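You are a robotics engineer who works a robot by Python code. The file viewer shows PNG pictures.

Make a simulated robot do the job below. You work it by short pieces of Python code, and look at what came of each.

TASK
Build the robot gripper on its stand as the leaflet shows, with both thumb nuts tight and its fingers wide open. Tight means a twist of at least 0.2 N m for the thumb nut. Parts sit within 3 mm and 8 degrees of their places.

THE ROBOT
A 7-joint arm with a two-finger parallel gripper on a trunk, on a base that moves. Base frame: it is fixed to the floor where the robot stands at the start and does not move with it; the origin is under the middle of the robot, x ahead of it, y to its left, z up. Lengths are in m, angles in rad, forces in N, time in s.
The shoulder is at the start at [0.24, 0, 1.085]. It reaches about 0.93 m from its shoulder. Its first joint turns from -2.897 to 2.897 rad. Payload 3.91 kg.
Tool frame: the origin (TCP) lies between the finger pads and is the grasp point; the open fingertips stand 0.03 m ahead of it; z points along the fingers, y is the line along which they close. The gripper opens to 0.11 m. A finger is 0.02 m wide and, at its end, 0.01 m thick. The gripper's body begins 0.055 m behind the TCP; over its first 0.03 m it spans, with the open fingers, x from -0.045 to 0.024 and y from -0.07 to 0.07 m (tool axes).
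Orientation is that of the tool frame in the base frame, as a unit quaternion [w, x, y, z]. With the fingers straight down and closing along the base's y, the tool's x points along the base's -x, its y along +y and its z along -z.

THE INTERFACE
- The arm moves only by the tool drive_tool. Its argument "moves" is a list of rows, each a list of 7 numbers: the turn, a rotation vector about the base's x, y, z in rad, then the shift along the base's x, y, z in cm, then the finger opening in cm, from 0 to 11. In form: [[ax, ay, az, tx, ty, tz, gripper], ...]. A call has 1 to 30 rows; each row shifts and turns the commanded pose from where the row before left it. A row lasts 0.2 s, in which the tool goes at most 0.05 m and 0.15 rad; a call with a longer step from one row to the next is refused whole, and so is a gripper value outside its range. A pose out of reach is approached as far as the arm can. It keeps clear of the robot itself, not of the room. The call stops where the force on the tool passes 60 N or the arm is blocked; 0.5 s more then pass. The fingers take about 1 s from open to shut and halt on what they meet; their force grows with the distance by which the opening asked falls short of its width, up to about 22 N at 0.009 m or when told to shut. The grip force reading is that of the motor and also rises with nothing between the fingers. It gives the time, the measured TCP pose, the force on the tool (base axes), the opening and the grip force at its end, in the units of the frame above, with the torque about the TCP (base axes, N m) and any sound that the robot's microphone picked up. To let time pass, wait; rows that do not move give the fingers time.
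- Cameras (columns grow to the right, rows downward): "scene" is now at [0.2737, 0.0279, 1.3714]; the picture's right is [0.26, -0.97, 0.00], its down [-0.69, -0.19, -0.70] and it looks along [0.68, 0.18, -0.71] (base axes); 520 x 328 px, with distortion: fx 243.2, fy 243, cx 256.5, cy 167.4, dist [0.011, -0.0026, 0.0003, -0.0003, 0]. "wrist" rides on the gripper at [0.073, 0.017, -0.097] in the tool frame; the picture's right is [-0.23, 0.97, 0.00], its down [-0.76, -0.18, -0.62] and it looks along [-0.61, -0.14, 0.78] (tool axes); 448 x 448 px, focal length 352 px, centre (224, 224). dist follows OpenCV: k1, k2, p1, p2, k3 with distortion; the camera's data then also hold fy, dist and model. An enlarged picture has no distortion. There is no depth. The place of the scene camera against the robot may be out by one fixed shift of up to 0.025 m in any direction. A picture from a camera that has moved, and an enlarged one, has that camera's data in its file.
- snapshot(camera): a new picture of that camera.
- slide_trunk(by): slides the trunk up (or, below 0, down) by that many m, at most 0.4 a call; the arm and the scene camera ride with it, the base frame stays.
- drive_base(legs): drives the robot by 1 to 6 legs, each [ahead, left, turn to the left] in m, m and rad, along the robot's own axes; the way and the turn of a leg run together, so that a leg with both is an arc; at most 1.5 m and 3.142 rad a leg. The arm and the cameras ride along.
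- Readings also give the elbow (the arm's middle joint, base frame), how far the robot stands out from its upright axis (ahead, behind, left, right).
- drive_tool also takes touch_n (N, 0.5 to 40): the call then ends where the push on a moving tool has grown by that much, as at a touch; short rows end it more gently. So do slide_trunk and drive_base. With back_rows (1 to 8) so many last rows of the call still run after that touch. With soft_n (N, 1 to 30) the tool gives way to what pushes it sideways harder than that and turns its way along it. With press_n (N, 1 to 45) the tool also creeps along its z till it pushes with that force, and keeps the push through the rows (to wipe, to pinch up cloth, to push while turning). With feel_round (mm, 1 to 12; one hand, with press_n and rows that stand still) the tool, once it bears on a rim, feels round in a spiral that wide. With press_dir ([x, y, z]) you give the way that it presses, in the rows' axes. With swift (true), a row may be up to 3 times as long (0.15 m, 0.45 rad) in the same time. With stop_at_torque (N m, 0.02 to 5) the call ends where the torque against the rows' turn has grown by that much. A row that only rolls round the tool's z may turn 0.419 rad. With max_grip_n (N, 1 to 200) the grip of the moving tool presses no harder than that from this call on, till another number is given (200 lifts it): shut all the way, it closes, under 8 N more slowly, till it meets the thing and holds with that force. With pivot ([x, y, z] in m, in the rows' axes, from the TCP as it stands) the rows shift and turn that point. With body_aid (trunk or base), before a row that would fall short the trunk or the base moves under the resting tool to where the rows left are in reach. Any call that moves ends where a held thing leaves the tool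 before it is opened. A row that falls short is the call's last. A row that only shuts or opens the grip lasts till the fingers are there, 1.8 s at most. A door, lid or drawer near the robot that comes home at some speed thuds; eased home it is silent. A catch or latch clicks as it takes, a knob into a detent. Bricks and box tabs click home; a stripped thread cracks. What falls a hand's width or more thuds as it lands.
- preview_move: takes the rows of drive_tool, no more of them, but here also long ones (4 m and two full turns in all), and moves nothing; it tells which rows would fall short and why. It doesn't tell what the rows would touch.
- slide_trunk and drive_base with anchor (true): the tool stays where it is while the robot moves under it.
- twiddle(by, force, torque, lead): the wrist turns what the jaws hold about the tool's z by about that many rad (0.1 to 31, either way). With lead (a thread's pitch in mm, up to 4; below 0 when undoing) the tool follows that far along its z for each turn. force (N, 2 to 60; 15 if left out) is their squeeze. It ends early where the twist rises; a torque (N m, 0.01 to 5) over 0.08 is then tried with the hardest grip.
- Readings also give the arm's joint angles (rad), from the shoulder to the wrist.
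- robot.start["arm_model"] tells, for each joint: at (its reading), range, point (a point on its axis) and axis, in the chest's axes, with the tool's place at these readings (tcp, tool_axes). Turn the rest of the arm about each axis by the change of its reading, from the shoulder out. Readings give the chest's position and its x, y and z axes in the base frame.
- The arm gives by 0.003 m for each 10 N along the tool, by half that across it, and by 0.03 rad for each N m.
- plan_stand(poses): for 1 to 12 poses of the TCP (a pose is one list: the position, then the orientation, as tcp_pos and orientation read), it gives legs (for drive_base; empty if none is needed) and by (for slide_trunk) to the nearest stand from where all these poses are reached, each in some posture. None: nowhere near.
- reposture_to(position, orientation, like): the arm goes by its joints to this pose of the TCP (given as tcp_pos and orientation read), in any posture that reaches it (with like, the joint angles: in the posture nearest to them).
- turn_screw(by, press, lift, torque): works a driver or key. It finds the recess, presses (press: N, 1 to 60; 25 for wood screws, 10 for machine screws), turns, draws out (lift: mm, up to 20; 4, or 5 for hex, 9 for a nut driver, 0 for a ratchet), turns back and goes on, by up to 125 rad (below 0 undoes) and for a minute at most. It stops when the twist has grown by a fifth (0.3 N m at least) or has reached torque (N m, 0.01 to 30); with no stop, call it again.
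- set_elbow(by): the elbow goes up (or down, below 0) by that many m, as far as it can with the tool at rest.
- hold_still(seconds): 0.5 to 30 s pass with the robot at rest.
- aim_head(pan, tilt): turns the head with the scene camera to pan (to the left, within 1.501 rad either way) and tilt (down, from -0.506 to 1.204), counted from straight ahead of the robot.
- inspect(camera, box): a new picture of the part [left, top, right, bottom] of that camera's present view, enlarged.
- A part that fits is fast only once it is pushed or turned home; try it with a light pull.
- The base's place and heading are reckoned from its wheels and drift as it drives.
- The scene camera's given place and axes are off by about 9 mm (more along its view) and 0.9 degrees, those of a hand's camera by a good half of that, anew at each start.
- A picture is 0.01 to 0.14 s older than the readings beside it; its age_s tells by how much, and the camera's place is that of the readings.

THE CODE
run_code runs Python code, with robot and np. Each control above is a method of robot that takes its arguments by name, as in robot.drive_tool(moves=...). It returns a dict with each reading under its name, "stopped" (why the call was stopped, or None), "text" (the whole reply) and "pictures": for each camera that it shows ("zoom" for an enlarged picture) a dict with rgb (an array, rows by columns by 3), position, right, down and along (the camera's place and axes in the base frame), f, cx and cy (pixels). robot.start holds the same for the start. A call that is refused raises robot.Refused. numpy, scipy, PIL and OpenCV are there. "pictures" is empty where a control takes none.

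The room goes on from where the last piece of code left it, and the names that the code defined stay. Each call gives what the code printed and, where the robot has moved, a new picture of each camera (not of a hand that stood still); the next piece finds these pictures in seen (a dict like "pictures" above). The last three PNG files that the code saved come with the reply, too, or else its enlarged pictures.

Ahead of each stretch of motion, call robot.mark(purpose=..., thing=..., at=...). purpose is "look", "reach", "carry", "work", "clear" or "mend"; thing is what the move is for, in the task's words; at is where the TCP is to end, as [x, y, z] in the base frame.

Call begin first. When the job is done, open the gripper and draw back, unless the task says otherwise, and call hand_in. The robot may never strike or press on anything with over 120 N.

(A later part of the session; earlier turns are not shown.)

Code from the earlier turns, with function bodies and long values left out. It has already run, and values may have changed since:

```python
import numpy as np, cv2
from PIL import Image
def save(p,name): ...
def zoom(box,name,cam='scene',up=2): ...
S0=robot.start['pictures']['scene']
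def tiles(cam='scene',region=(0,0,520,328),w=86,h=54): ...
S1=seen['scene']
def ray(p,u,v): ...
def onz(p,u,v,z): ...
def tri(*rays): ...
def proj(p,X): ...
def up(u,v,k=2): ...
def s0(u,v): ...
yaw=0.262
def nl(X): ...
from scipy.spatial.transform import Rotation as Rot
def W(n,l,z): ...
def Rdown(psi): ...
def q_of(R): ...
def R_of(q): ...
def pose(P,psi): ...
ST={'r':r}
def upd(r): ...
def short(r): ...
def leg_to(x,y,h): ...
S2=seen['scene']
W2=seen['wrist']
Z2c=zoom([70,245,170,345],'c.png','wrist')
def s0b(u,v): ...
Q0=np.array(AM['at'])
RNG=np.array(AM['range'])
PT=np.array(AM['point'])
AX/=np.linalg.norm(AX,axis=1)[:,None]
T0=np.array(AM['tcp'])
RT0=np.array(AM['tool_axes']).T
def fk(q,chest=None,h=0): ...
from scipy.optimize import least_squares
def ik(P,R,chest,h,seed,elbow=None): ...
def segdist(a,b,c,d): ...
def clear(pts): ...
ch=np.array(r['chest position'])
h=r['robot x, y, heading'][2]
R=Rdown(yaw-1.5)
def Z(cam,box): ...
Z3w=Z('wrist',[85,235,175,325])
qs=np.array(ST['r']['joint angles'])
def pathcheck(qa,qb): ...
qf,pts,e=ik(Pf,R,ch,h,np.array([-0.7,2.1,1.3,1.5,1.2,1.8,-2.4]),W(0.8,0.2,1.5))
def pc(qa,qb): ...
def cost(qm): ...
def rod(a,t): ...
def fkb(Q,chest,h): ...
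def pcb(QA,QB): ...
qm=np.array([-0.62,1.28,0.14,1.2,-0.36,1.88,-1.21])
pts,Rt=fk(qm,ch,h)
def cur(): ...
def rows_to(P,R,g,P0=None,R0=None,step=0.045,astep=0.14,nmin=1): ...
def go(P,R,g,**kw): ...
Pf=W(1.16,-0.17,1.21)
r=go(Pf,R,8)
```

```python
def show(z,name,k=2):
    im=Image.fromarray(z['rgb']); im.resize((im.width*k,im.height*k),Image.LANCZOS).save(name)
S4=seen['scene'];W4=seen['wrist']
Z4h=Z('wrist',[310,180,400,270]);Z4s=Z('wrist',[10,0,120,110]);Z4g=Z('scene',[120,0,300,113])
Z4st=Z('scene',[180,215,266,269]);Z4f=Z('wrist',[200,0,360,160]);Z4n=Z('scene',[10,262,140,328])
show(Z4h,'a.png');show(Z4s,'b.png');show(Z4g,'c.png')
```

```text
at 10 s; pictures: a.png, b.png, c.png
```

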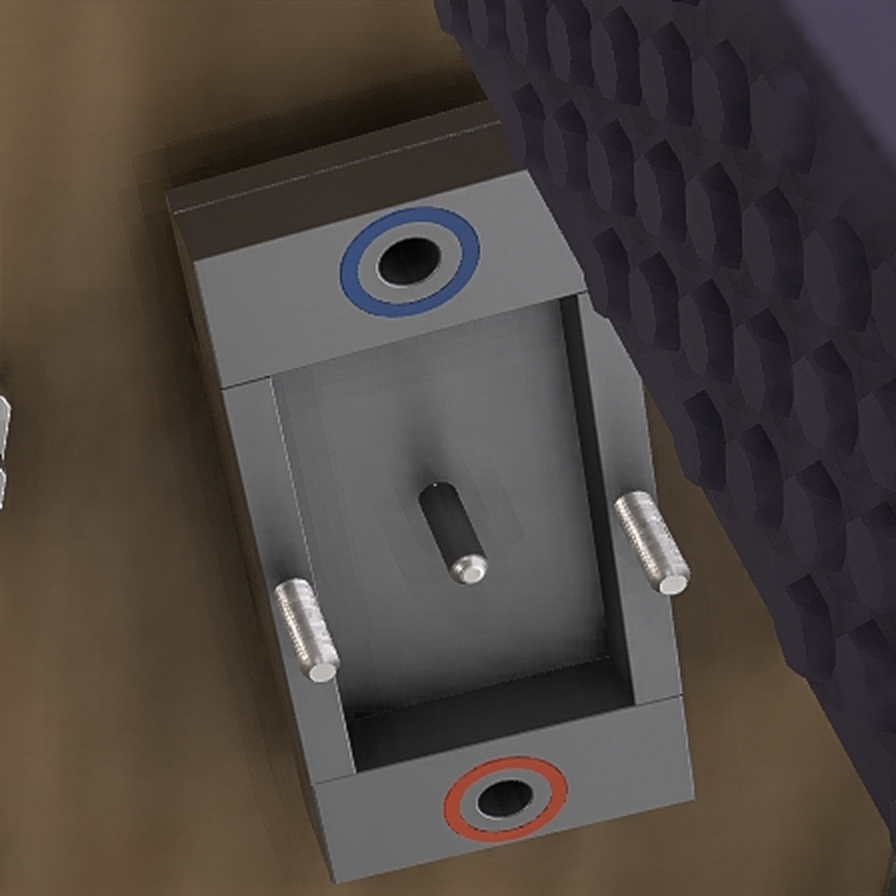

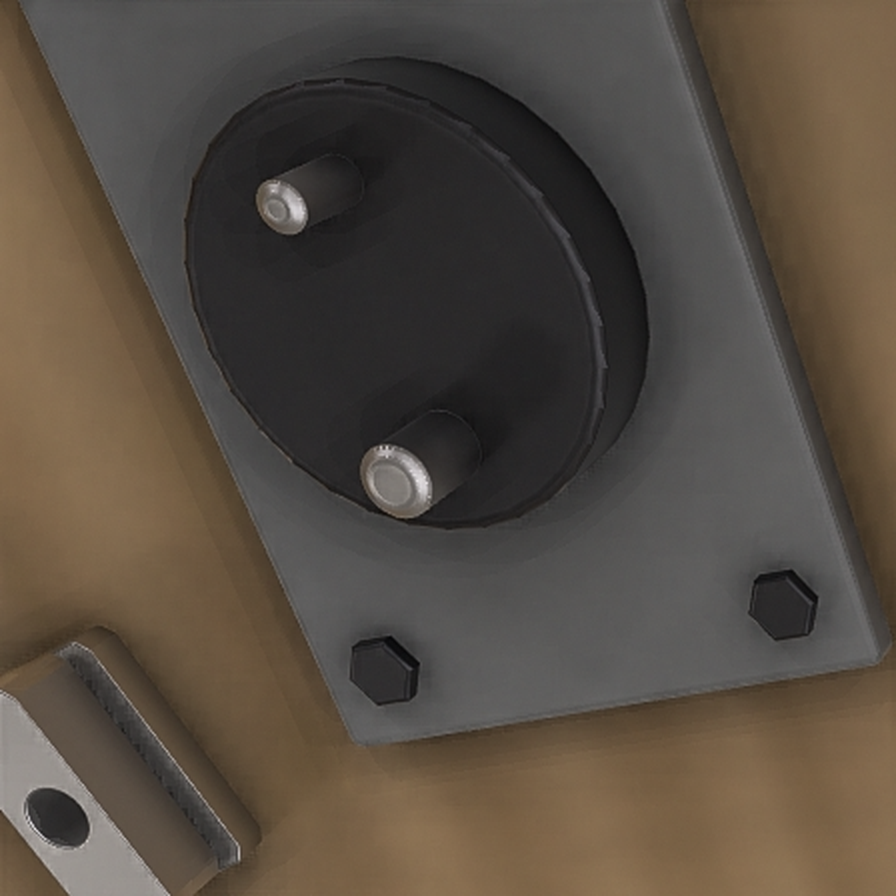

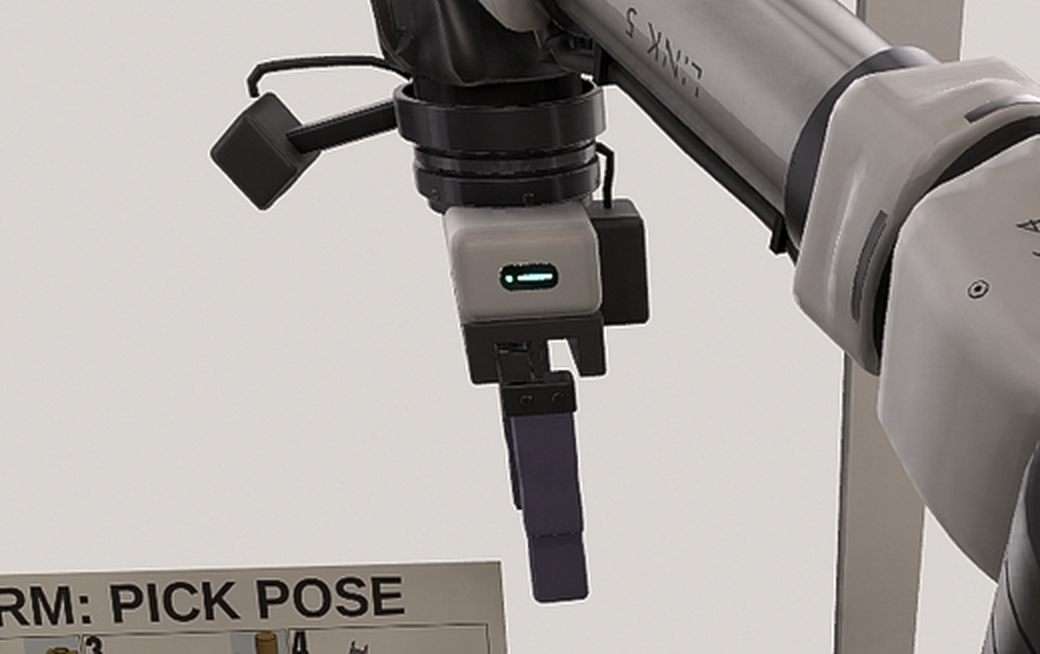

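```python
for a,b in [((314,753),(394,481)),((454,734),(276,209)),((164,548),(381,672))]:
    X,e=tri(ray(Z2c,*up(*a)),ray(Z4s,*up(*b)));print(nl(X),np.round(e,4))
for zt in (0.85,0.86):
  print(zt)
  for n,uv in [('blue',(409,261)),('red',(505,799)),('c1',(195,262)),('c2',(336,882)),('c3',(694,798))]: print(n,nl(onz(Z4h,*up(*uv),zt+0.035)))
  for n,uv,hh in [('fitB',(233,113),0.04),('fitR',(238,146),0.04),('strap',(265,35),0.005),('ybear',(311,156),0.01),('leaf foot',(174,127),0),('leaf2 corner',(345,280),0.0),('tnut',(304,231),0.02),('jaw1',(403,45),0.03),('jaw3',(177,72),0.03)]: print(n,nl(onz(W4,*uv,zt+hh)))
show(Z4f,'a.png');show(Z3w,'b.png');show(Z4n,'c.png')
```

```text
[ 0.9741 -0.17    0.8976] [0.0038 0.0038]
[ 0.974  -0.1373  0.8984] [0.0037 0.0037]
[ 0.9426 -0.2014  0.8611] [0.0037 0.0037]
0.85
blue [ 1.3079 -0.4249  0.885 ]
red [ 1.3316 -0.5411  0.885 ]
c1 [ 1.2766 -0.4204  0.885 ]
c2 [ 1.3048 -0.5573  0.885 ]
c3 [ 1.3629 -0.5456  0.885 ]
fitB [ 1.1552 -0.2575  0.89  ]
fitR [ 1.1556 -0.3016  0.89  ]
strap [ 1.2028 -0.1856  0.855 ]
ybear [ 1.2542 -0.3471  0.86  ]
leaf foot [ 1.0713 -0.2803  0.85  ]
leaf2 corner [ 1.3201 -0.6276  0.85  ]
tnut [ 1.2412 -0.4759  0.87  ]
jaw1 [ 1.3505 -0.2135  0.88  ]
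jaw3 [ 1.0974 -0.2035  0.88  ]
0.86
blue [ 1.3046 -0.4171  0.895 ]
red [ 1.3279 -0.5306  0.895 ]
c1 [ 1.2741 -0.4127  0.895 ]
c2 [ 1.3016 -0.5463  0.895 ]
c3 [ 1.3584 -0.5349  0.895 ]
fitB [ 1.1556 -0.2536  0.9   ]
fitR [ 1.156  -0.2967  0.9   ]
strap [ 1.2021 -0.1836  0.865 ]
ybear [ 1.2523 -0.3414  0.87  ]
leaf foot [ 1.0735 -0.2762  0.86  ]
leaf2 corner [ 1.3168 -0.616   0.86  ]
tnut [ 1.2396 -0.4672  0.88  ]
jaw1 [ 1.3464 -0.2108  0.89  ]
jaw3 [ 1.0991 -0.201   0.89  ]
at 10 s; pictures: a.png, b.png, c.png
```

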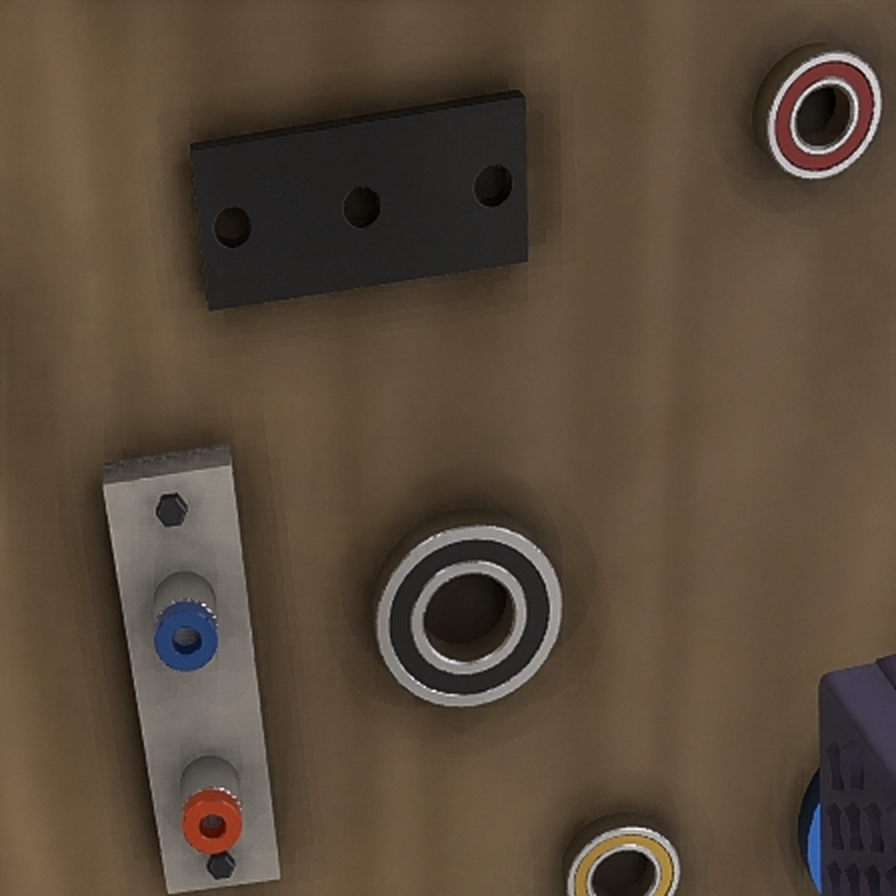

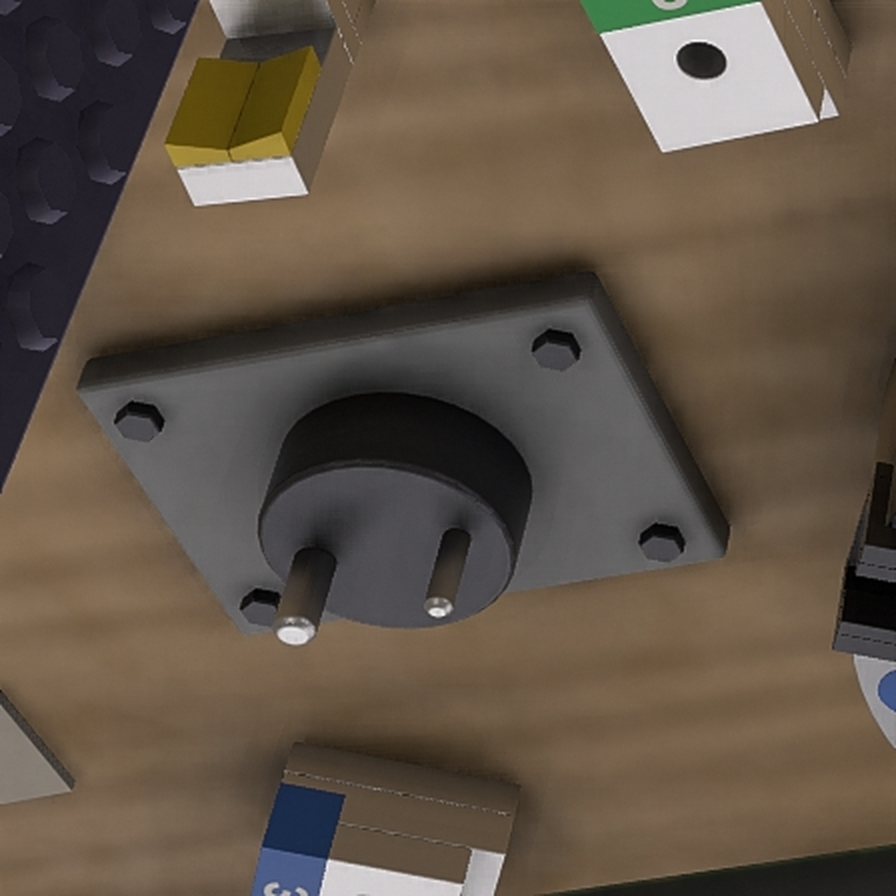

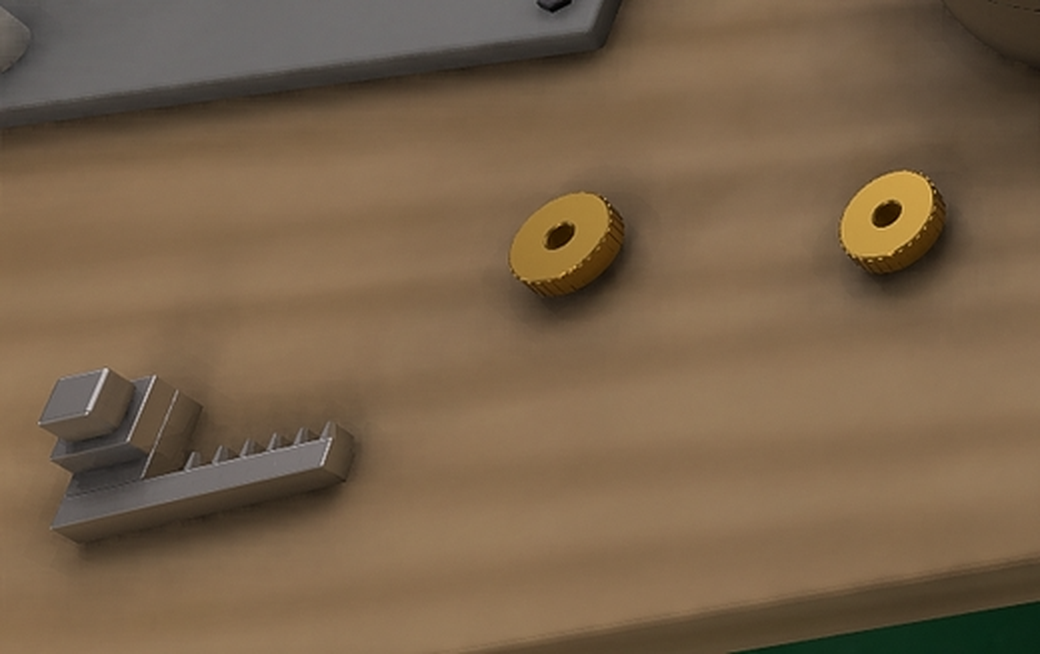

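```python
for nm,Pt,psi in [('flange',W(1.32,-0.35,0.883),-1.3),('housing',W(1.32,-0.485,0.90),-1.4),('fitR',W(1.155,-0.30,0.90),-1.57),('stand',W(0.975,-0.155,0.915),0)]:
  for sn,sl in [(0.70,-0.15),(0.70,0.0),(0.78,-0.2),(0.78,-0.1),(0.78,0.05),(0.85,-0.2),(0.85,-0.05),(0.8,0.2)]:
    c=W(sn-0.1,sl,1.165)
    q,pts,e=ik(Pt,Rdown(yaw+psi),c,yaw,np.array([0.8,2,-2.0,1.3,-0.8,1.3,-1.5]),W(0.9,-0.2,2.0))
    if e<0.002: print(nm,(sn,sl),np.round(q,2),np.round(nl(pts[3]),2),np.array(clear(pts)))
Zf1=Z('wrist',[85,150,165,230]);Zf2=Z('wrist',[330,105,410,185]);show(Zf1,'a.png');show(Zf2,'b.png')
```

```text
flange (0.7, -0.15) [ 0.6   1.91 -2.56  1.07 -0.66  1.01 -1.83] [ 1.   -0.33  1.26] [0.121 0.098 0.303]
flange (0.7, 0.0) [ 0.65  1.67 -2.56  0.5  -0.62  1.25 -2.21] [ 1.   -0.2   1.17] [0.101 0.078 0.303]
flange (0.78, -0.2) [ 0.67  2.1  -2.56  1.54 -0.73  0.79 -1.62] [ 1.05 -0.39  1.32] [0.148 0.16  0.304]
flange (0.78, -0.1) [ 0.8   2.04 -2.56  1.38 -0.71  0.87 -1.85] [ 1.03 -0.33  1.3 ] [0.145 0.139 0.303]
flange (0.78, 0.05) [ 0.89  1.85 -2.56  0.92 -0.65  1.07 -2.2 ] [ 1.02 -0.21  1.23] [0.129 0.107 0.303]
flange (0.85, -0.2) [ 0.86  2.15 -2.42  1.81 -0.96  0.74 -1.44] [ 1.07 -0.42  1.34] [0.129 0.182 0.304]
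flange (0.85, -0.05) [ 0.97  2.11 -2.56  1.55 -0.74  0.78 -1.91] [ 1.05 -0.31  1.32] [0.159 0.162 0.304]
housing (0.7, -0.15) [ 0.67  1.75 -2.56  0.63 -0.62  1.22 -2.06] [ 0.99 -0.36  1.2 ] [0.07  0.055 0.301]
housing (0.78, -0.2) [ 0.83  2.04 -2.56  1.31 -0.67  0.92 -1.84] [ 1.02 -0.43  1.3 ] [0.144 0.139 0.301]
housing (0.78, -0.1) [ 0.89  1.91 -2.56  1.   -0.64  1.06 -2.07] [ 1.02 -0.36  1.26] [0.114 0.106 0.301]
housing (0.85, -0.2) [ 0.97  2.15 -2.54  1.6  -0.73  0.79 -1.79] [ 1.05 -0.45  1.34] [0.135 0.172 0.302]
housing (0.85, -0.05) [ 1.05  1.97 -2.56  1.15 -0.65  1.   -2.15] [ 1.04 -0.34  1.28] [0.121 0.13  0.301]
fitR (0.7, -0.15) [ 0.97  2.15 -2.3   1.88 -1.05  0.8  -1.11] [ 0.9  -0.39  1.34] [0.236 0.07  0.138]
fitR (0.7, 0.0) [ 1.02  2.15 -2.52  1.62 -0.75  0.79 -1.63] [ 0.88 -0.26  1.34] [0.249 0.066 0.138]
fitR (0.78, -0.2) [ 1.11  2.15 -2.15  2.19 -1.31  0.81 -0.78] [ 0.94 -0.47  1.35] [0.199 0.082 0.138]
fitR (0.78, -0.1) [ 1.27  2.15 -2.2   2.07 -1.21  0.8  -1.11] [ 0.9  -0.39  1.35] [0.219 0.071 0.138]
fitR (0.78, 0.05) [ 1.3   2.15 -2.4   1.75 -0.92  0.8  -1.66] [ 0.89 -0.25  1.34] [0.25  0.068 0.138]
fitR (0.85, -0.2) [ 1.29  2.15 -2.09  2.4  -1.48  0.82 -0.65] [ 0.97 -0.49  1.35] [0.16  0.089 0.138]
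fitR (0.85, -0.05) [ 1.53  2.15 -2.16  2.17 -1.3   0.81 -1.22] [ 0.89 -0.36  1.35] [0.209 0.07  0.138]
fitR (0.8, 0.2) [ 1.3   2.03 -2.56  1.3  -0.67  0.93 -2.14] [ 0.91 -0.12  1.3 ] [0.266 0.084 0.138]
stand (0.7, -0.15) [ 1.11  2.15 -1.99  2.55 -1.53  0.87 -1.84] [ 0.87 -0.41  1.35] [0.258 0.113 0.143]
stand (0.7, 0.0) [ 1.54  2.15 -2.01  2.42 -1.45  0.86 -2.44] [ 0.74 -0.31  1.35] [0.341 0.141 0.143]
stand (0.78, 0.05) [ 1.89  2.15 -1.99  2.52 -1.52  0.87 -2.65] [ 0.71 -0.25  1.35] [0.353 0.145 0.143]
at 10 s; pictures: a.png, b.png
```

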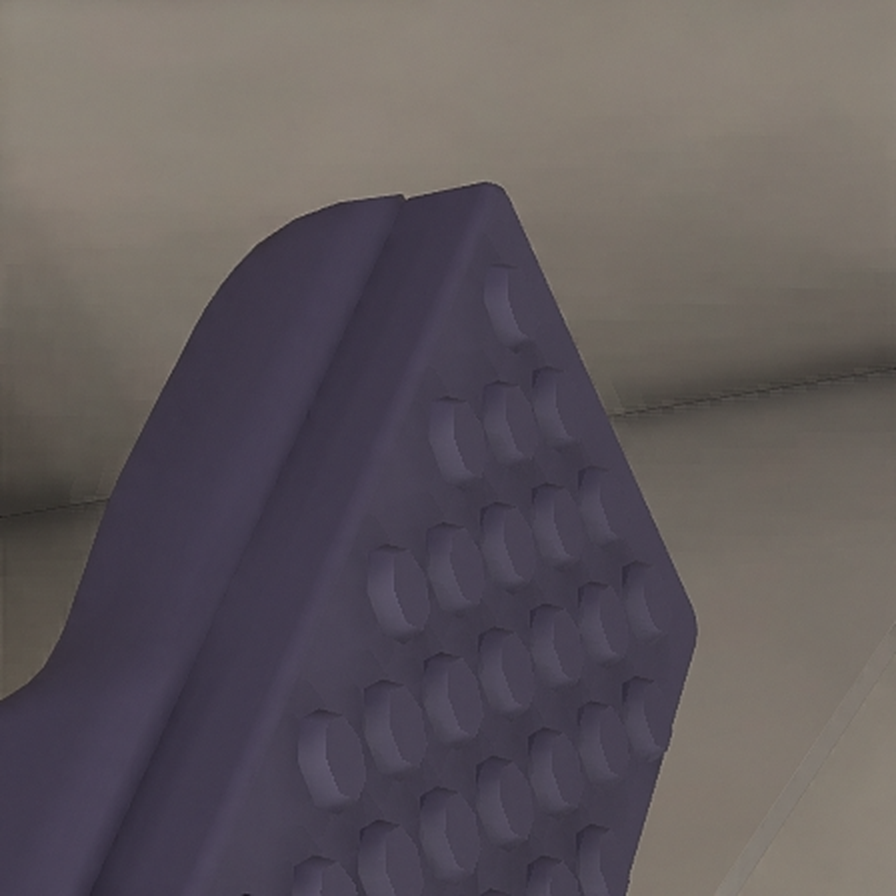

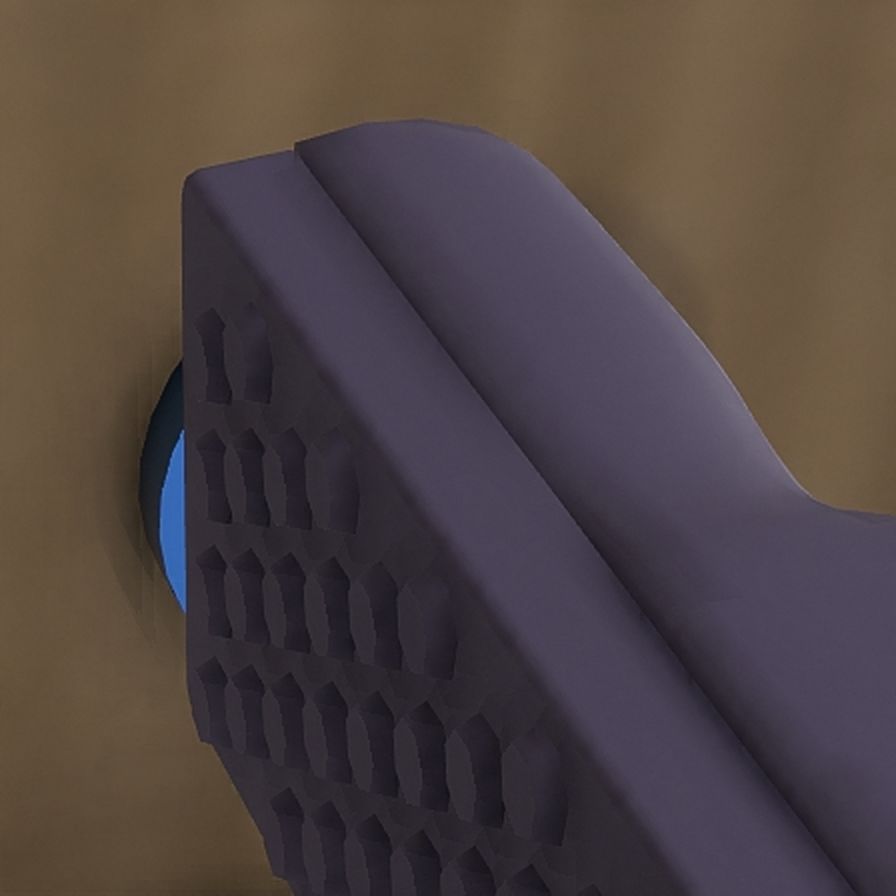

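```python
def camR(p): 
    M=np.array([p['right'],p['down'],p['along']]).T;U,_,Vt=np.linalg.svd(M);return U@Vt
ms=[]
for z in (Z3w,Z4h):
    Rt=R_of(z['r']['orientation']).as_matrix();ms.append((Rt.T@(z['position']-np.array(z['r']['tcp_pos'])),Rt.T@camR(z)));print(ms[-1])
Rt=R_of(robot.start['orientation']).as_matrix();z=robot.start['pictures']['wrist'];ms.append((Rt.T@(z['position']-np.array(robot.start['tcp_pos'])),Rt.T@camR(z)));print(ms[-1])
CT=np.mean([m[0] for m in ms],0);CR=Rot.from_matrix([m[1] for m in ms]).mean().as_matrix()
for z,sy,obs in((Zf1,-1,[(500,180),(700,618)]),(Zf2,1,[(184,175),(188,712)])):
    for sx,o in zip((1,-1),obs):
        X=CR.T@(np.array([0.01*sx,0.04*sy,0.03])-CT)
        print((z['cx']+z['f']*X[0]/X[2])*2,(z['cy']+z['f']*X[1]/X[2])*2,o)
print(Zf1['f'],Zf1['cx'],Zf1['cy'])
```

```text
(array([ 0.0729,  0.0161, -0.0959]), array([[-0.2258, -0.7627, -0.606 ],
       [ 0.9742, -0.1761, -0.1413],
       [ 0.001 , -0.6223,  0.7828]]))
(array([ 0.074 ,  0.0183, -0.0972]), array([[-0.2272, -0.7602, -0.6087],
       [ 0.9738, -0.1784, -0.1408],
       [-0.0015, -0.6247,  0.7808]]))
(array([ 0.0708,  0.0166, -0.098 ]), array([[-0.2278, -0.7628, -0.6052],
       [ 0.9737, -0.1785, -0.1416],
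       [-0.    , -0.6216,  0.7834]]))
435.8196564852908 249.92968857552 (500, 180)
635.7011053784667 675.725941328692 (700, 618)
-112.88040319394759 287.5078181786173 (184, 175)
-79.69152544936992 784.8953666704174 (188, 712)
1970.6 778.4 414.4
at 10 s; pictures: none, as the robot has not moved
```

```python
def crop(p,box,name,k=8,grid=True):
    x0,y0,x1,y1=box
    im=cv2.resize(p['rgb'][y0:y1,x0:x1],None,fx=k,fy=k,interpolation=cv2.INTER_CUBIC)
    Image.fromarray(im).save(name);return im
W0=robot.start['pictures']['wrist']
a=crop(W0,(70,160,130,230),'a.png',10);b=crop(W0,(375,100,435,170),'a.png',10)
Image.fromarray(np.hstack([a,b])).save('a.png')
print(Zf2['f'],Zf2['cx'],Zf2['cy'],W0['f'],W0['cx'],W0['cy'],W0.keys())
```

```text
1970.6 -593.6 666.4 351.9 224.0 224.0 dict_keys(['position', 'right', 'down', 'along', 'f', 'cx', 'cy', 'age_s', 'rgb'])
at 10 s; pictures: a.png
```

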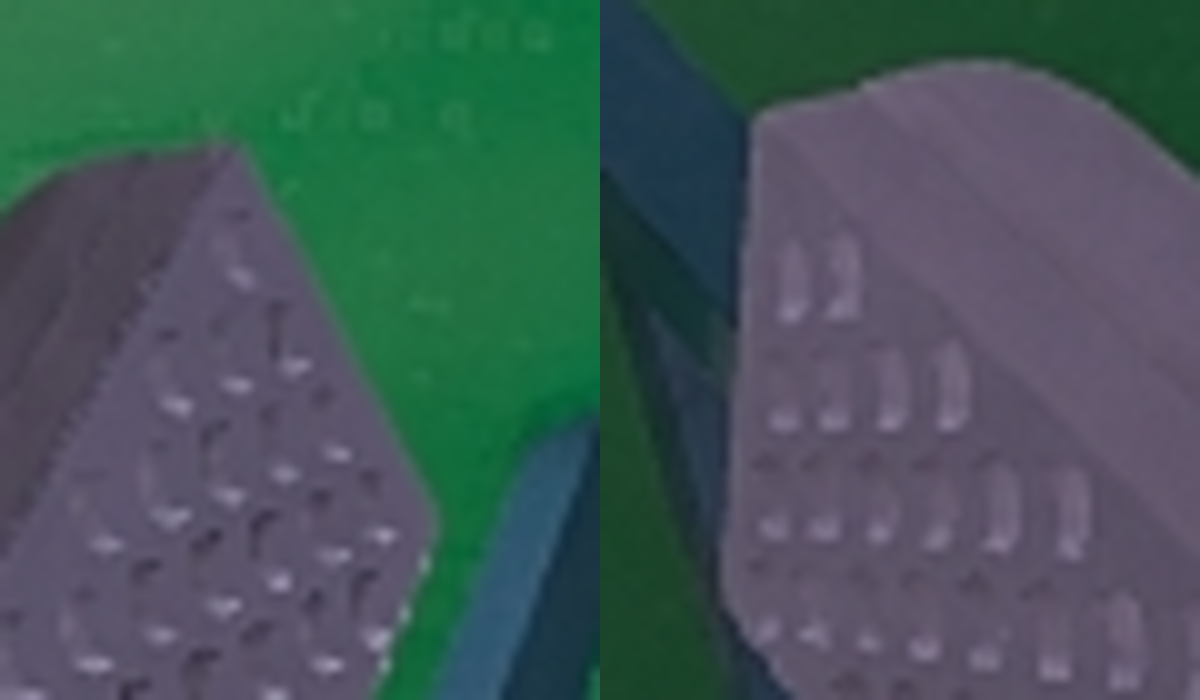

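```python
def up(u,v,k=2): return u/k,v/k
def nrm(z,u,v,k=2): return np.array([(u/k-z['cx'])/z['f'],(v/k-z['cy'])/z['f']])
CT=np.array([0.073,0.017,-0.097])
# finger observations: (sx,sy,opening,normalized xy,sigma)
FO=[(1,-1,0.08,nrm(Zf1,500,179),0.001),(-1,-1,0.08,nrm(Zf1,701,620),0.001),(1,1,0.08,nrm(Zf2,183,176),0.001),(-1,1,0.08,nrm(Zf2,188,714),0.001),
    (1,-1,0.1099,nrm(W0,70+24.2,160+14.0,1),0.002),(-1,-1,0.1099,nrm(W0,70+44.3,160+51.5,1),0.002),(1,1,0.1099,nrm(W0,375+15.3,100+11.0,1),0.002),(-1,1,0.1099,nrm(W0,375+12.1,100+60,1),0.002)]
def toolpose(z):
    Rc=camR(z);Rt=Rc@CR.T;return np.array(z['position'])-Rt@CT,Rt
def fres(x):
    ct=CT+x[:3];cr=CR@Rot.from_rotvec(x[3:6]).as_matrix();e=[]
    for sx,sy,g,o,s in FO:
        X=cr.T@(np.array([x[6]*sx,(g/2+x[7])*sy,0.03])-ct);e+=list((X[:2]/X[2]-o)/s)
    return e
s=least_squares(lambda x:np.r_[fres(x),x[:3]/0.01,x[3:6]/0.01,(x[6]-0.01)/0.0005,x[7]/0.001],np.r_[np.zeros(6),0.01,0]);print(s.x,np.round(s.fun,1))
print(CR.T@s.x[:3])
```

```text
[-0.0058 -0.0063  0.0074 -0.0047 -0.0042 -0.0071  0.0097  0.0007] [ 0.  -0.5  0.1  1.1 -0.4  0.4  0.1 -1.6 -0.3 -1.1  0.3  0.7  0.3  0.9
  0.2  0.8 -0.6 -0.6  0.7 -0.5 -0.4 -0.7 -0.6  0.7]
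[-0.0048  0.0009  0.0102]
at 10 s; pictures: none, as the robot has not moved
```

```python
XC=s.x.copy()
def jac(q,chest,h):
    Rr=np.eye(3);t=np.zeros(3);ax=[];pp=[]
    for i in range(7):
        pp.append(Rr@PT[i]+t);ax.append(Rr@AX[i]);Ri=rod(AX[i],[q[i]-Q0[i]])[0]
        t=Rr@(PT[i]-Ri@PT[i])+t;Rr=Rr@Ri
    p=Rr@T0+t;Rz=Rot.from_rotvec([0,0,h]).as_matrix()
    J=np.array([np.r_[Rz@np.cross(a,p-o),Rz@a] for a,o in zip(ax,pp)]).T
    return J,Rz@p+chest,Rz@Rr@RT0
def simik(q,P1,R1,chest,h,n=30):
    q=np.array(q,float);J,P0,R0=jac(q,chest,h);R0=Rot.from_matrix(R0);rv=(R1*R0.inv()).as_rotvec();out=[]
    for s in np.linspace(0,1,n+1)[1:]:
        Pt=P0+(P1-P0)*s;Rt=Rot.from_rotvec(rv*s)*R0
        for it in range(4):
            J,p,Rr=jac(q,chest,h);e=np.r_[Pt-p,(Rt*Rot.from_matrix(Rr).inv()).as_rotvec()]
            free=np.ones(7,bool)
            for k in range(2):
                Jf=J*free;dq=Jf.T@np.linalg.solve(Jf@Jf.T+1e-6*np.eye(6),e)
                bad=((q+dq)<RNG[:,0])|((q+dq)>RNG[:,1])
                if not bad.any():break
                free&=~bad
            q=np.clip(q+dq,RNG[:,0],RNG[:,1])
        out.append(q.copy())
    return np.array(out)
print(np.round(simik(qs,Pf,R,ch,h)[::5],2),np.round(simik(qs,Pf,R,ch,h)[-1],2),ST['r']['joint angles'])
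def cal(z,x=None):
    # calibrated copy of a wrist picture
    x=XC if x is None else x
    p,Rt=toolpose(z);Rc=Rt@CR@Rot.from_rotvec(x[3:6]).as_matrix();o=dict(z)
    o['position']=p+Rt@(CT+x[:3]);o['right'],o['down'],o['along']=Rc.T;return o
for a,b in [((314,753),(394,481)),((454,734),(276,209)),((164,548),(381,672))]:
    X,e=tri(ray(cal(Z2c),*up(*a)),ray(cal(Z4s),*up(*b)));print(nl(X),np.round(e,4))
print('leg',nl(onz(cal(W2),122,226,0)),nl(onz(S0,342,264,0)),nl(onz(S1,226,271,0)))
for n,uv in [('blue',(409,261)),('red',(505,799))]: print(n,nl(onz(cal(Z4h),*up(*uv),0.885)))
```

```text
[[-0.39  2.02 -0.91  1.96 -0.86  1.93 -0.46]
 [-0.04  1.91 -0.81  2.07 -0.85  2.   -0.44]
 [ 0.33  1.88 -0.84  2.07 -0.9   2.   -0.59]
 [ 0.58  1.87 -0.95  1.95 -1.02  1.99 -0.75]
 [ 0.66  1.84 -1.06  1.73 -1.18  2.   -0.87]
 [ 0.63  1.84 -1.18  1.4  -1.35  1.99 -0.98]] [ 0.51  1.86 -1.28  0.99 -1.47  1.97 -1.1 ] [0.527, 1.932, -1.408, 0.993, -1.342, 1.902, -1.117]
[ 0.9717 -0.1739  0.903 ] [0.0011 0.0011]
[ 0.9714 -0.142   0.9034] [0.0009 0.0009]
[ 0.9408 -0.2048  0.8676] [0.0011 0.0011]
leg [ 1.3835 -0.5463  0.    ] [ 0.8507 -0.5289  0.    ] [ 0.853  -0.5107  0.    ]
blue [ 1.2973 -0.4266  0.885 ]
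red [ 1.321 -0.541  0.885]
at 10 s; pictures: none, as the robot has not moved
```

```python
P=W(0.47,-0.27,0)
r=upd(robot.drive_base(legs=[leg_to(P[0],P[1],0.255)])); short(r)
ch=np.array(r['chest position']);h=r['robot x, y, heading'][2]
Q=simik(r['joint angles'],W(1.31,-0.35,0.883),Rdown(yaw-1.3),ch,h)
for q in Q[4::5]:
    pts=fk(q,ch,h)[0];print(np.round(q,2),np.round(nl(pts[3]),3),np.round(nl(pts[7]),3),np.array(clear(pts)))
```

```text
t 12.5 stop: None | tcp [1.3482 0.0809 1.2104] nl [ 1.3231 -0.2711  1.2104] q [-0.001, 0.579, 0.815, 0.0] F [0.2, -1.2, -0.2] M [0.01, -0.04, 0.03] grip 0.08 0.1
   joints [0.531, 1.93, -1.405, 1.0, -1.342, 1.897, -1.112] elbow [ 1.0141 -0.4133  1.2931] base [0.5264, -0.1434, 0.256] trunk [-0.675, 0.008]
[ 0.61  1.85 -1.42  1.14 -1.37  1.82 -1.11] [ 1.011 -0.442  1.265] [ 1.322 -0.284  1.155] [0.125 0.13  0.303]
[ 0.67  1.78 -1.46  1.23 -1.41  1.75 -1.12] [ 1.006 -0.464  1.238] [ 1.32  -0.297  1.1  ] [0.103 0.103 0.3  ]
[ 0.72  1.71 -1.5   1.3  -1.46  1.67 -1.15] [ 1.001 -0.48   1.21 ] [ 1.317 -0.31   1.046] [0.078 0.077 0.297]
[ 0.75  1.63 -1.55  1.34 -1.51  1.6  -1.19] [ 0.995 -0.492  1.183] [ 1.315 -0.324  0.992] [0.054 0.049 0.295]
[ 0.78  1.56 -1.61  1.35 -1.57  1.53 -1.24] [ 0.99  -0.5    1.156] [ 1.312 -0.337  0.937] [0.037 0.02  0.293]
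[ 0.79  1.49 -1.66  1.33 -1.62  1.46 -1.3 ] [ 0.985 -0.504  1.129] [ 1.31  -0.35   0.883] [0.035 0.011 0.294]
at 13 s; pictures: scene, wrist
```

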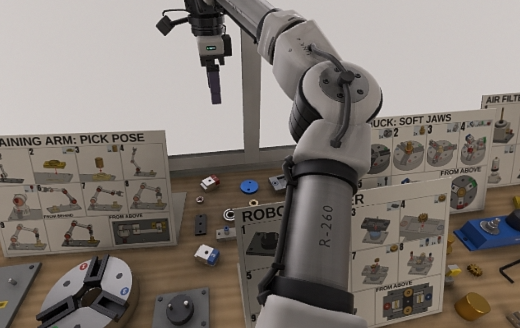

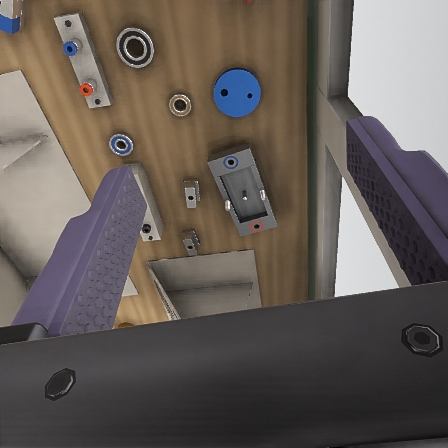

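```python
Z5f=Z('wrist',[197,53,277,133]);Z5h=Z('wrist',[190,138,294,242]);Z5b=Z('wrist',[40,5,160,125]);Z5s=Z('scene',[140,274,226,328]);Z5sf=Z('scene',[195,160,281,214])
show(Z5f,'a.png');show(Z5h,'b.png')
Pc,Rc=cur()
q,pts,e=ik(Pc,Rc,ch,h,np.array(r['joint angles']),W(1,-0.3,2));print(np.round(q,2),nl(pts[3]))
Q=simik(q,W(1.31,-0.35,0.883),Rdown(yaw-1.3),ch,h)
for q in Q[4::5]:
    pts=fk(q,ch,h)[0];print(np.round(q,2),np.round(nl(pts[3]),3),np.round(nl(pts[7]),3),np.array(clear(pts)))
# leaflet's top corners from the head views
for a,b in [((274,114),(234,208)),((455,99),(450,179))]:
    X,e=tri(ray(S2,*a),ray(seen['scene'],*b));print(nl(X),np.round(e,4))
```

```text
[ 0.52  2.15 -1.82  1.   -0.95  1.7  -1.2 ] [ 0.9903 -0.3963  1.3506]
[ 0.6   2.11 -1.83  1.14 -0.98  1.59 -1.21] [ 0.987 -0.422  1.336] [ 1.321 -0.284  1.156] [0.187 0.203 0.302]
[ 0.65  2.05 -1.85  1.24 -1.02  1.49 -1.22] [ 0.987 -0.441  1.318] [ 1.319 -0.297  1.101] [0.175 0.182 0.299]
[ 0.68  1.99 -1.89  1.3  -1.07  1.4  -1.24] [ 0.989 -0.457  1.296] [ 1.317 -0.311  1.047] [0.159 0.156 0.297]
[ 0.7   1.92 -1.94  1.34 -1.13  1.32 -1.26] [ 0.992 -0.468  1.272] [ 1.314 -0.324  0.992] [0.138 0.127 0.295]
[ 0.71  1.85 -1.99  1.35 -1.19  1.25 -1.3 ] [ 0.995 -0.477  1.245] [ 1.312 -0.337  0.938] [0.113 0.097 0.292]
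[ 0.71  1.77 -2.04  1.33 -1.24  1.18 -1.34] [ 0.998 -0.482  1.215] [ 1.31  -0.35   0.883] [0.083 0.066 0.294]
[ 1.0144 -0.292   1.1365] [0.0011 0.0011]
[ 1.0219 -0.703   1.1345] [0.0013 0.0013]
at 13 s; pictures: a.png, b.png
```

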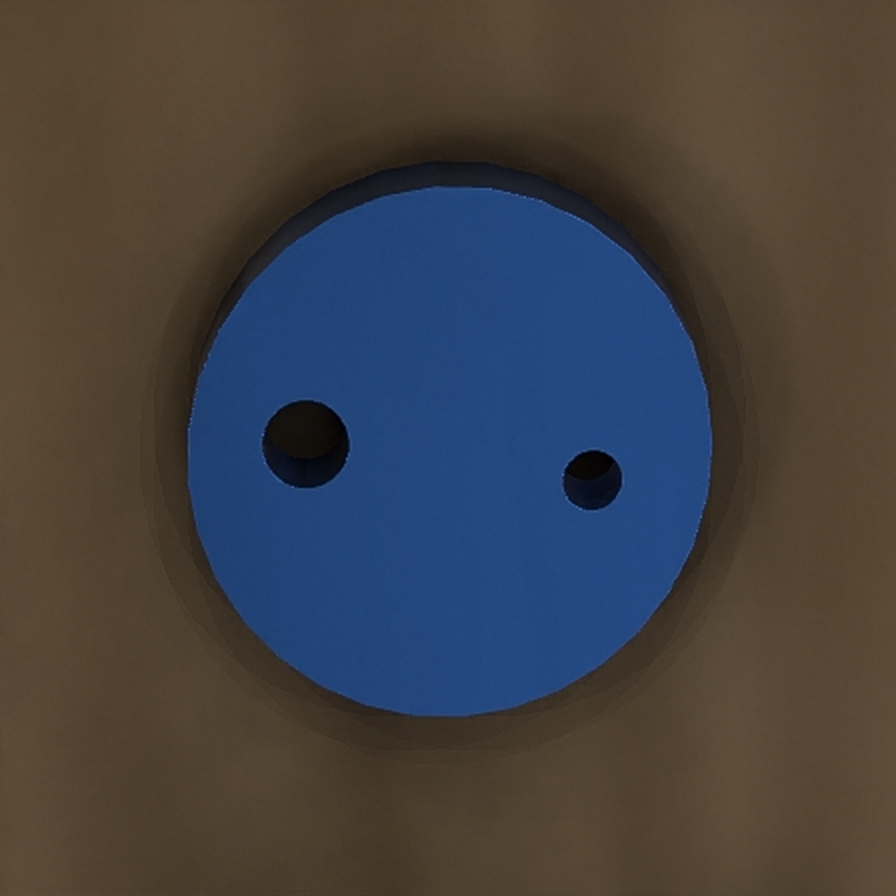

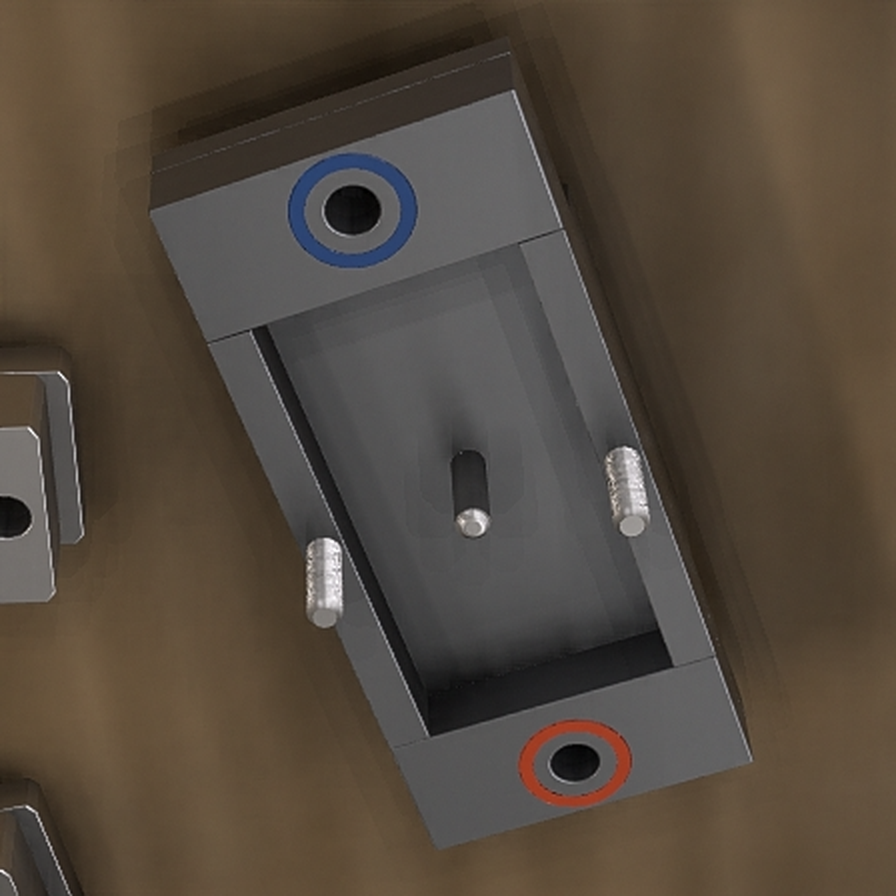

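```python
c=cal(Z5f)
big=onz(c,*up(306,444),0.865);sm=onz(c,*up(592,480),0.865);print(nl(big),nl(sm),np.linalg.norm(big-sm))
d=nl(sm)-nl(big);ang=np.arctan2(d[1],d[0]);print(np.degrees(ang),'dia',np.linalg.norm(onz(c,*up(188,450),0.865)-onz(c,*up(712,450),0.865)))
FC=(big+sm)/2
for a,b in [((409,261),(353,210)),((505,799),(575,762)),((472,573),(474,526))]:
    X,e=tri(ray(cal(Z4h),*up(*a)),ray(cal(Z5h),*up(*b)));print(nl(X),np.round(e,4))
r=upd(robot.set_elbow(by=0.06));short(r)
```

```text
[ 1.3045 -0.346   0.865 ] [ 1.335  -0.3545  0.865 ] 0.031645527501973254
-15.54668455208735 dia 0.05728372098044349
[ 1.3004 -0.4363  0.874 ] [0.001 0.001]
[ 1.3247 -0.5533  0.8747] [0.001 0.001]
[ 1.3127 -0.4949  0.8806] [0.001 0.001]
t 13.6 stop: None | tcp [1.3484 0.0812 1.2105] nl [ 1.3234 -0.2708  1.2105] q [0.0, 0.579, 0.815, -0.001] F [0.3, -0.9, -0.6] M [-0.01, -0.04, -0.01] grip 0.08 0.1
   joints [0.524, 2.136, -1.785, 1.0, -0.983, 1.712, -1.196] elbow [ 0.9935 -0.3982  1.3478] base [0.5267, -0.1435, 0.256] trunk [-0.675, 0.008]
at 14 s; pictures: scene, wrist
```

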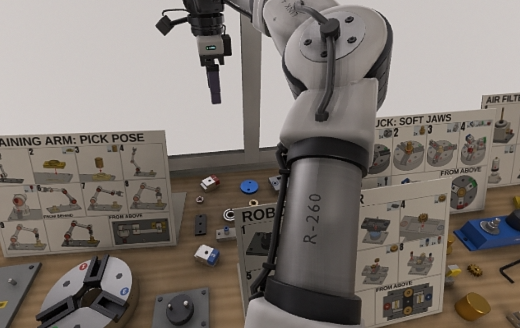

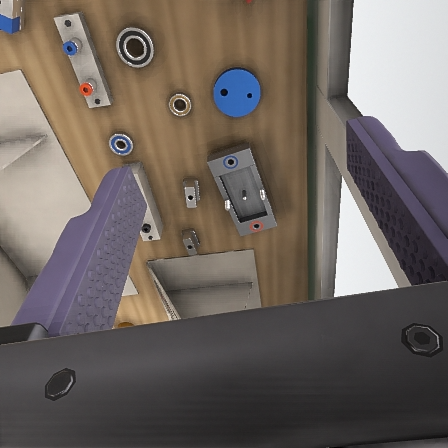

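```python
def clr(r=None):
    r=r or ST['r'];pts=fk(r['joint angles'],np.array(r['chest position']),r['robot x, y, heading'][2])[0];return np.array(clear(pts))
psiF=ang-np.pi/2
r=go([FC[0],FC[1],1.03],Rdown(yaw+psiF),8);print(clr())
```

```text
t 15.1 stop: None | tcp [1.3676 0.0045 1.0308] nl [ 1.3221 -0.3499  1.0308] q [-0.002, 0.71, 0.704, 0.001] F [-0.1, 0.3, -0.2] M [-0.02, 0.0, -0.01] grip 0.08 0.0
   joints [0.75, 1.859, -1.759, 1.271, -1.236, 1.482, -0.827] elbow [ 0.9861 -0.4864  1.255 ] base [0.5266, -0.1435, 0.256] trunk [-0.675, 0.008]
   >> joints allow a turn about the tool's z of: [4.014, -2.094]
[0.125 0.118 0.302]
at 15 s; pictures: scene, wrist
```

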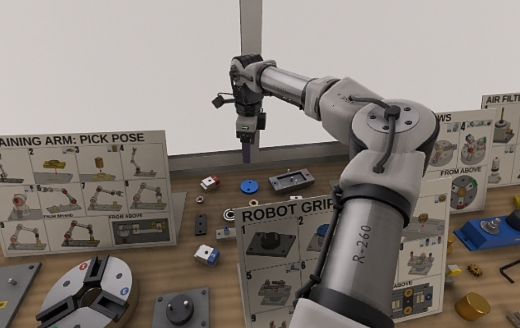

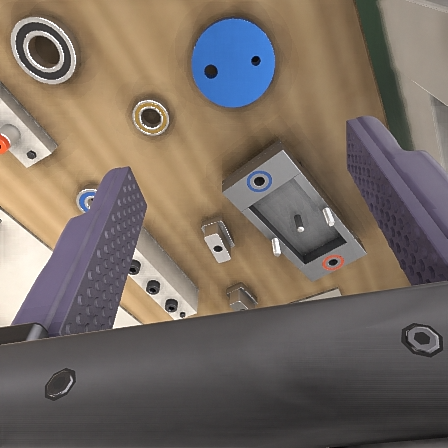

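```python
Z6f=Z('wrist',[178,8,288,118]);Z6h=Z('wrist',[215,130,375,290]);Z6sh=Z('scene',[235,155,321,209])
show(Z6f,'a.png');show(Z6h,'b.png');show(Z6sh,'c.png')
r=upd(robot.set_elbow(by=0.10));short(r);print(clr())
```

```text
t 16.4 stop: None | tcp [1.3677 0.0038 1.029 ] nl [ 1.322  -0.3506  1.029 ] q [-0.002, 0.71, 0.704, 0.001] F [0.6, 0.2, 0.0] M [0.02, -0.02, -0.02] grip 0.08 0.2
   joints [0.597, 2.149, -2.272, 1.271, -0.749, 1.21, -1.011] elbow [ 0.9832 -0.4316  1.3385] base [0.5267, -0.1435, 0.256] trunk [-0.675, 0.008]
[0.189 0.184 0.303]
at 16 s; pictures: scene, wrist, a.png, b.png, c.png
```

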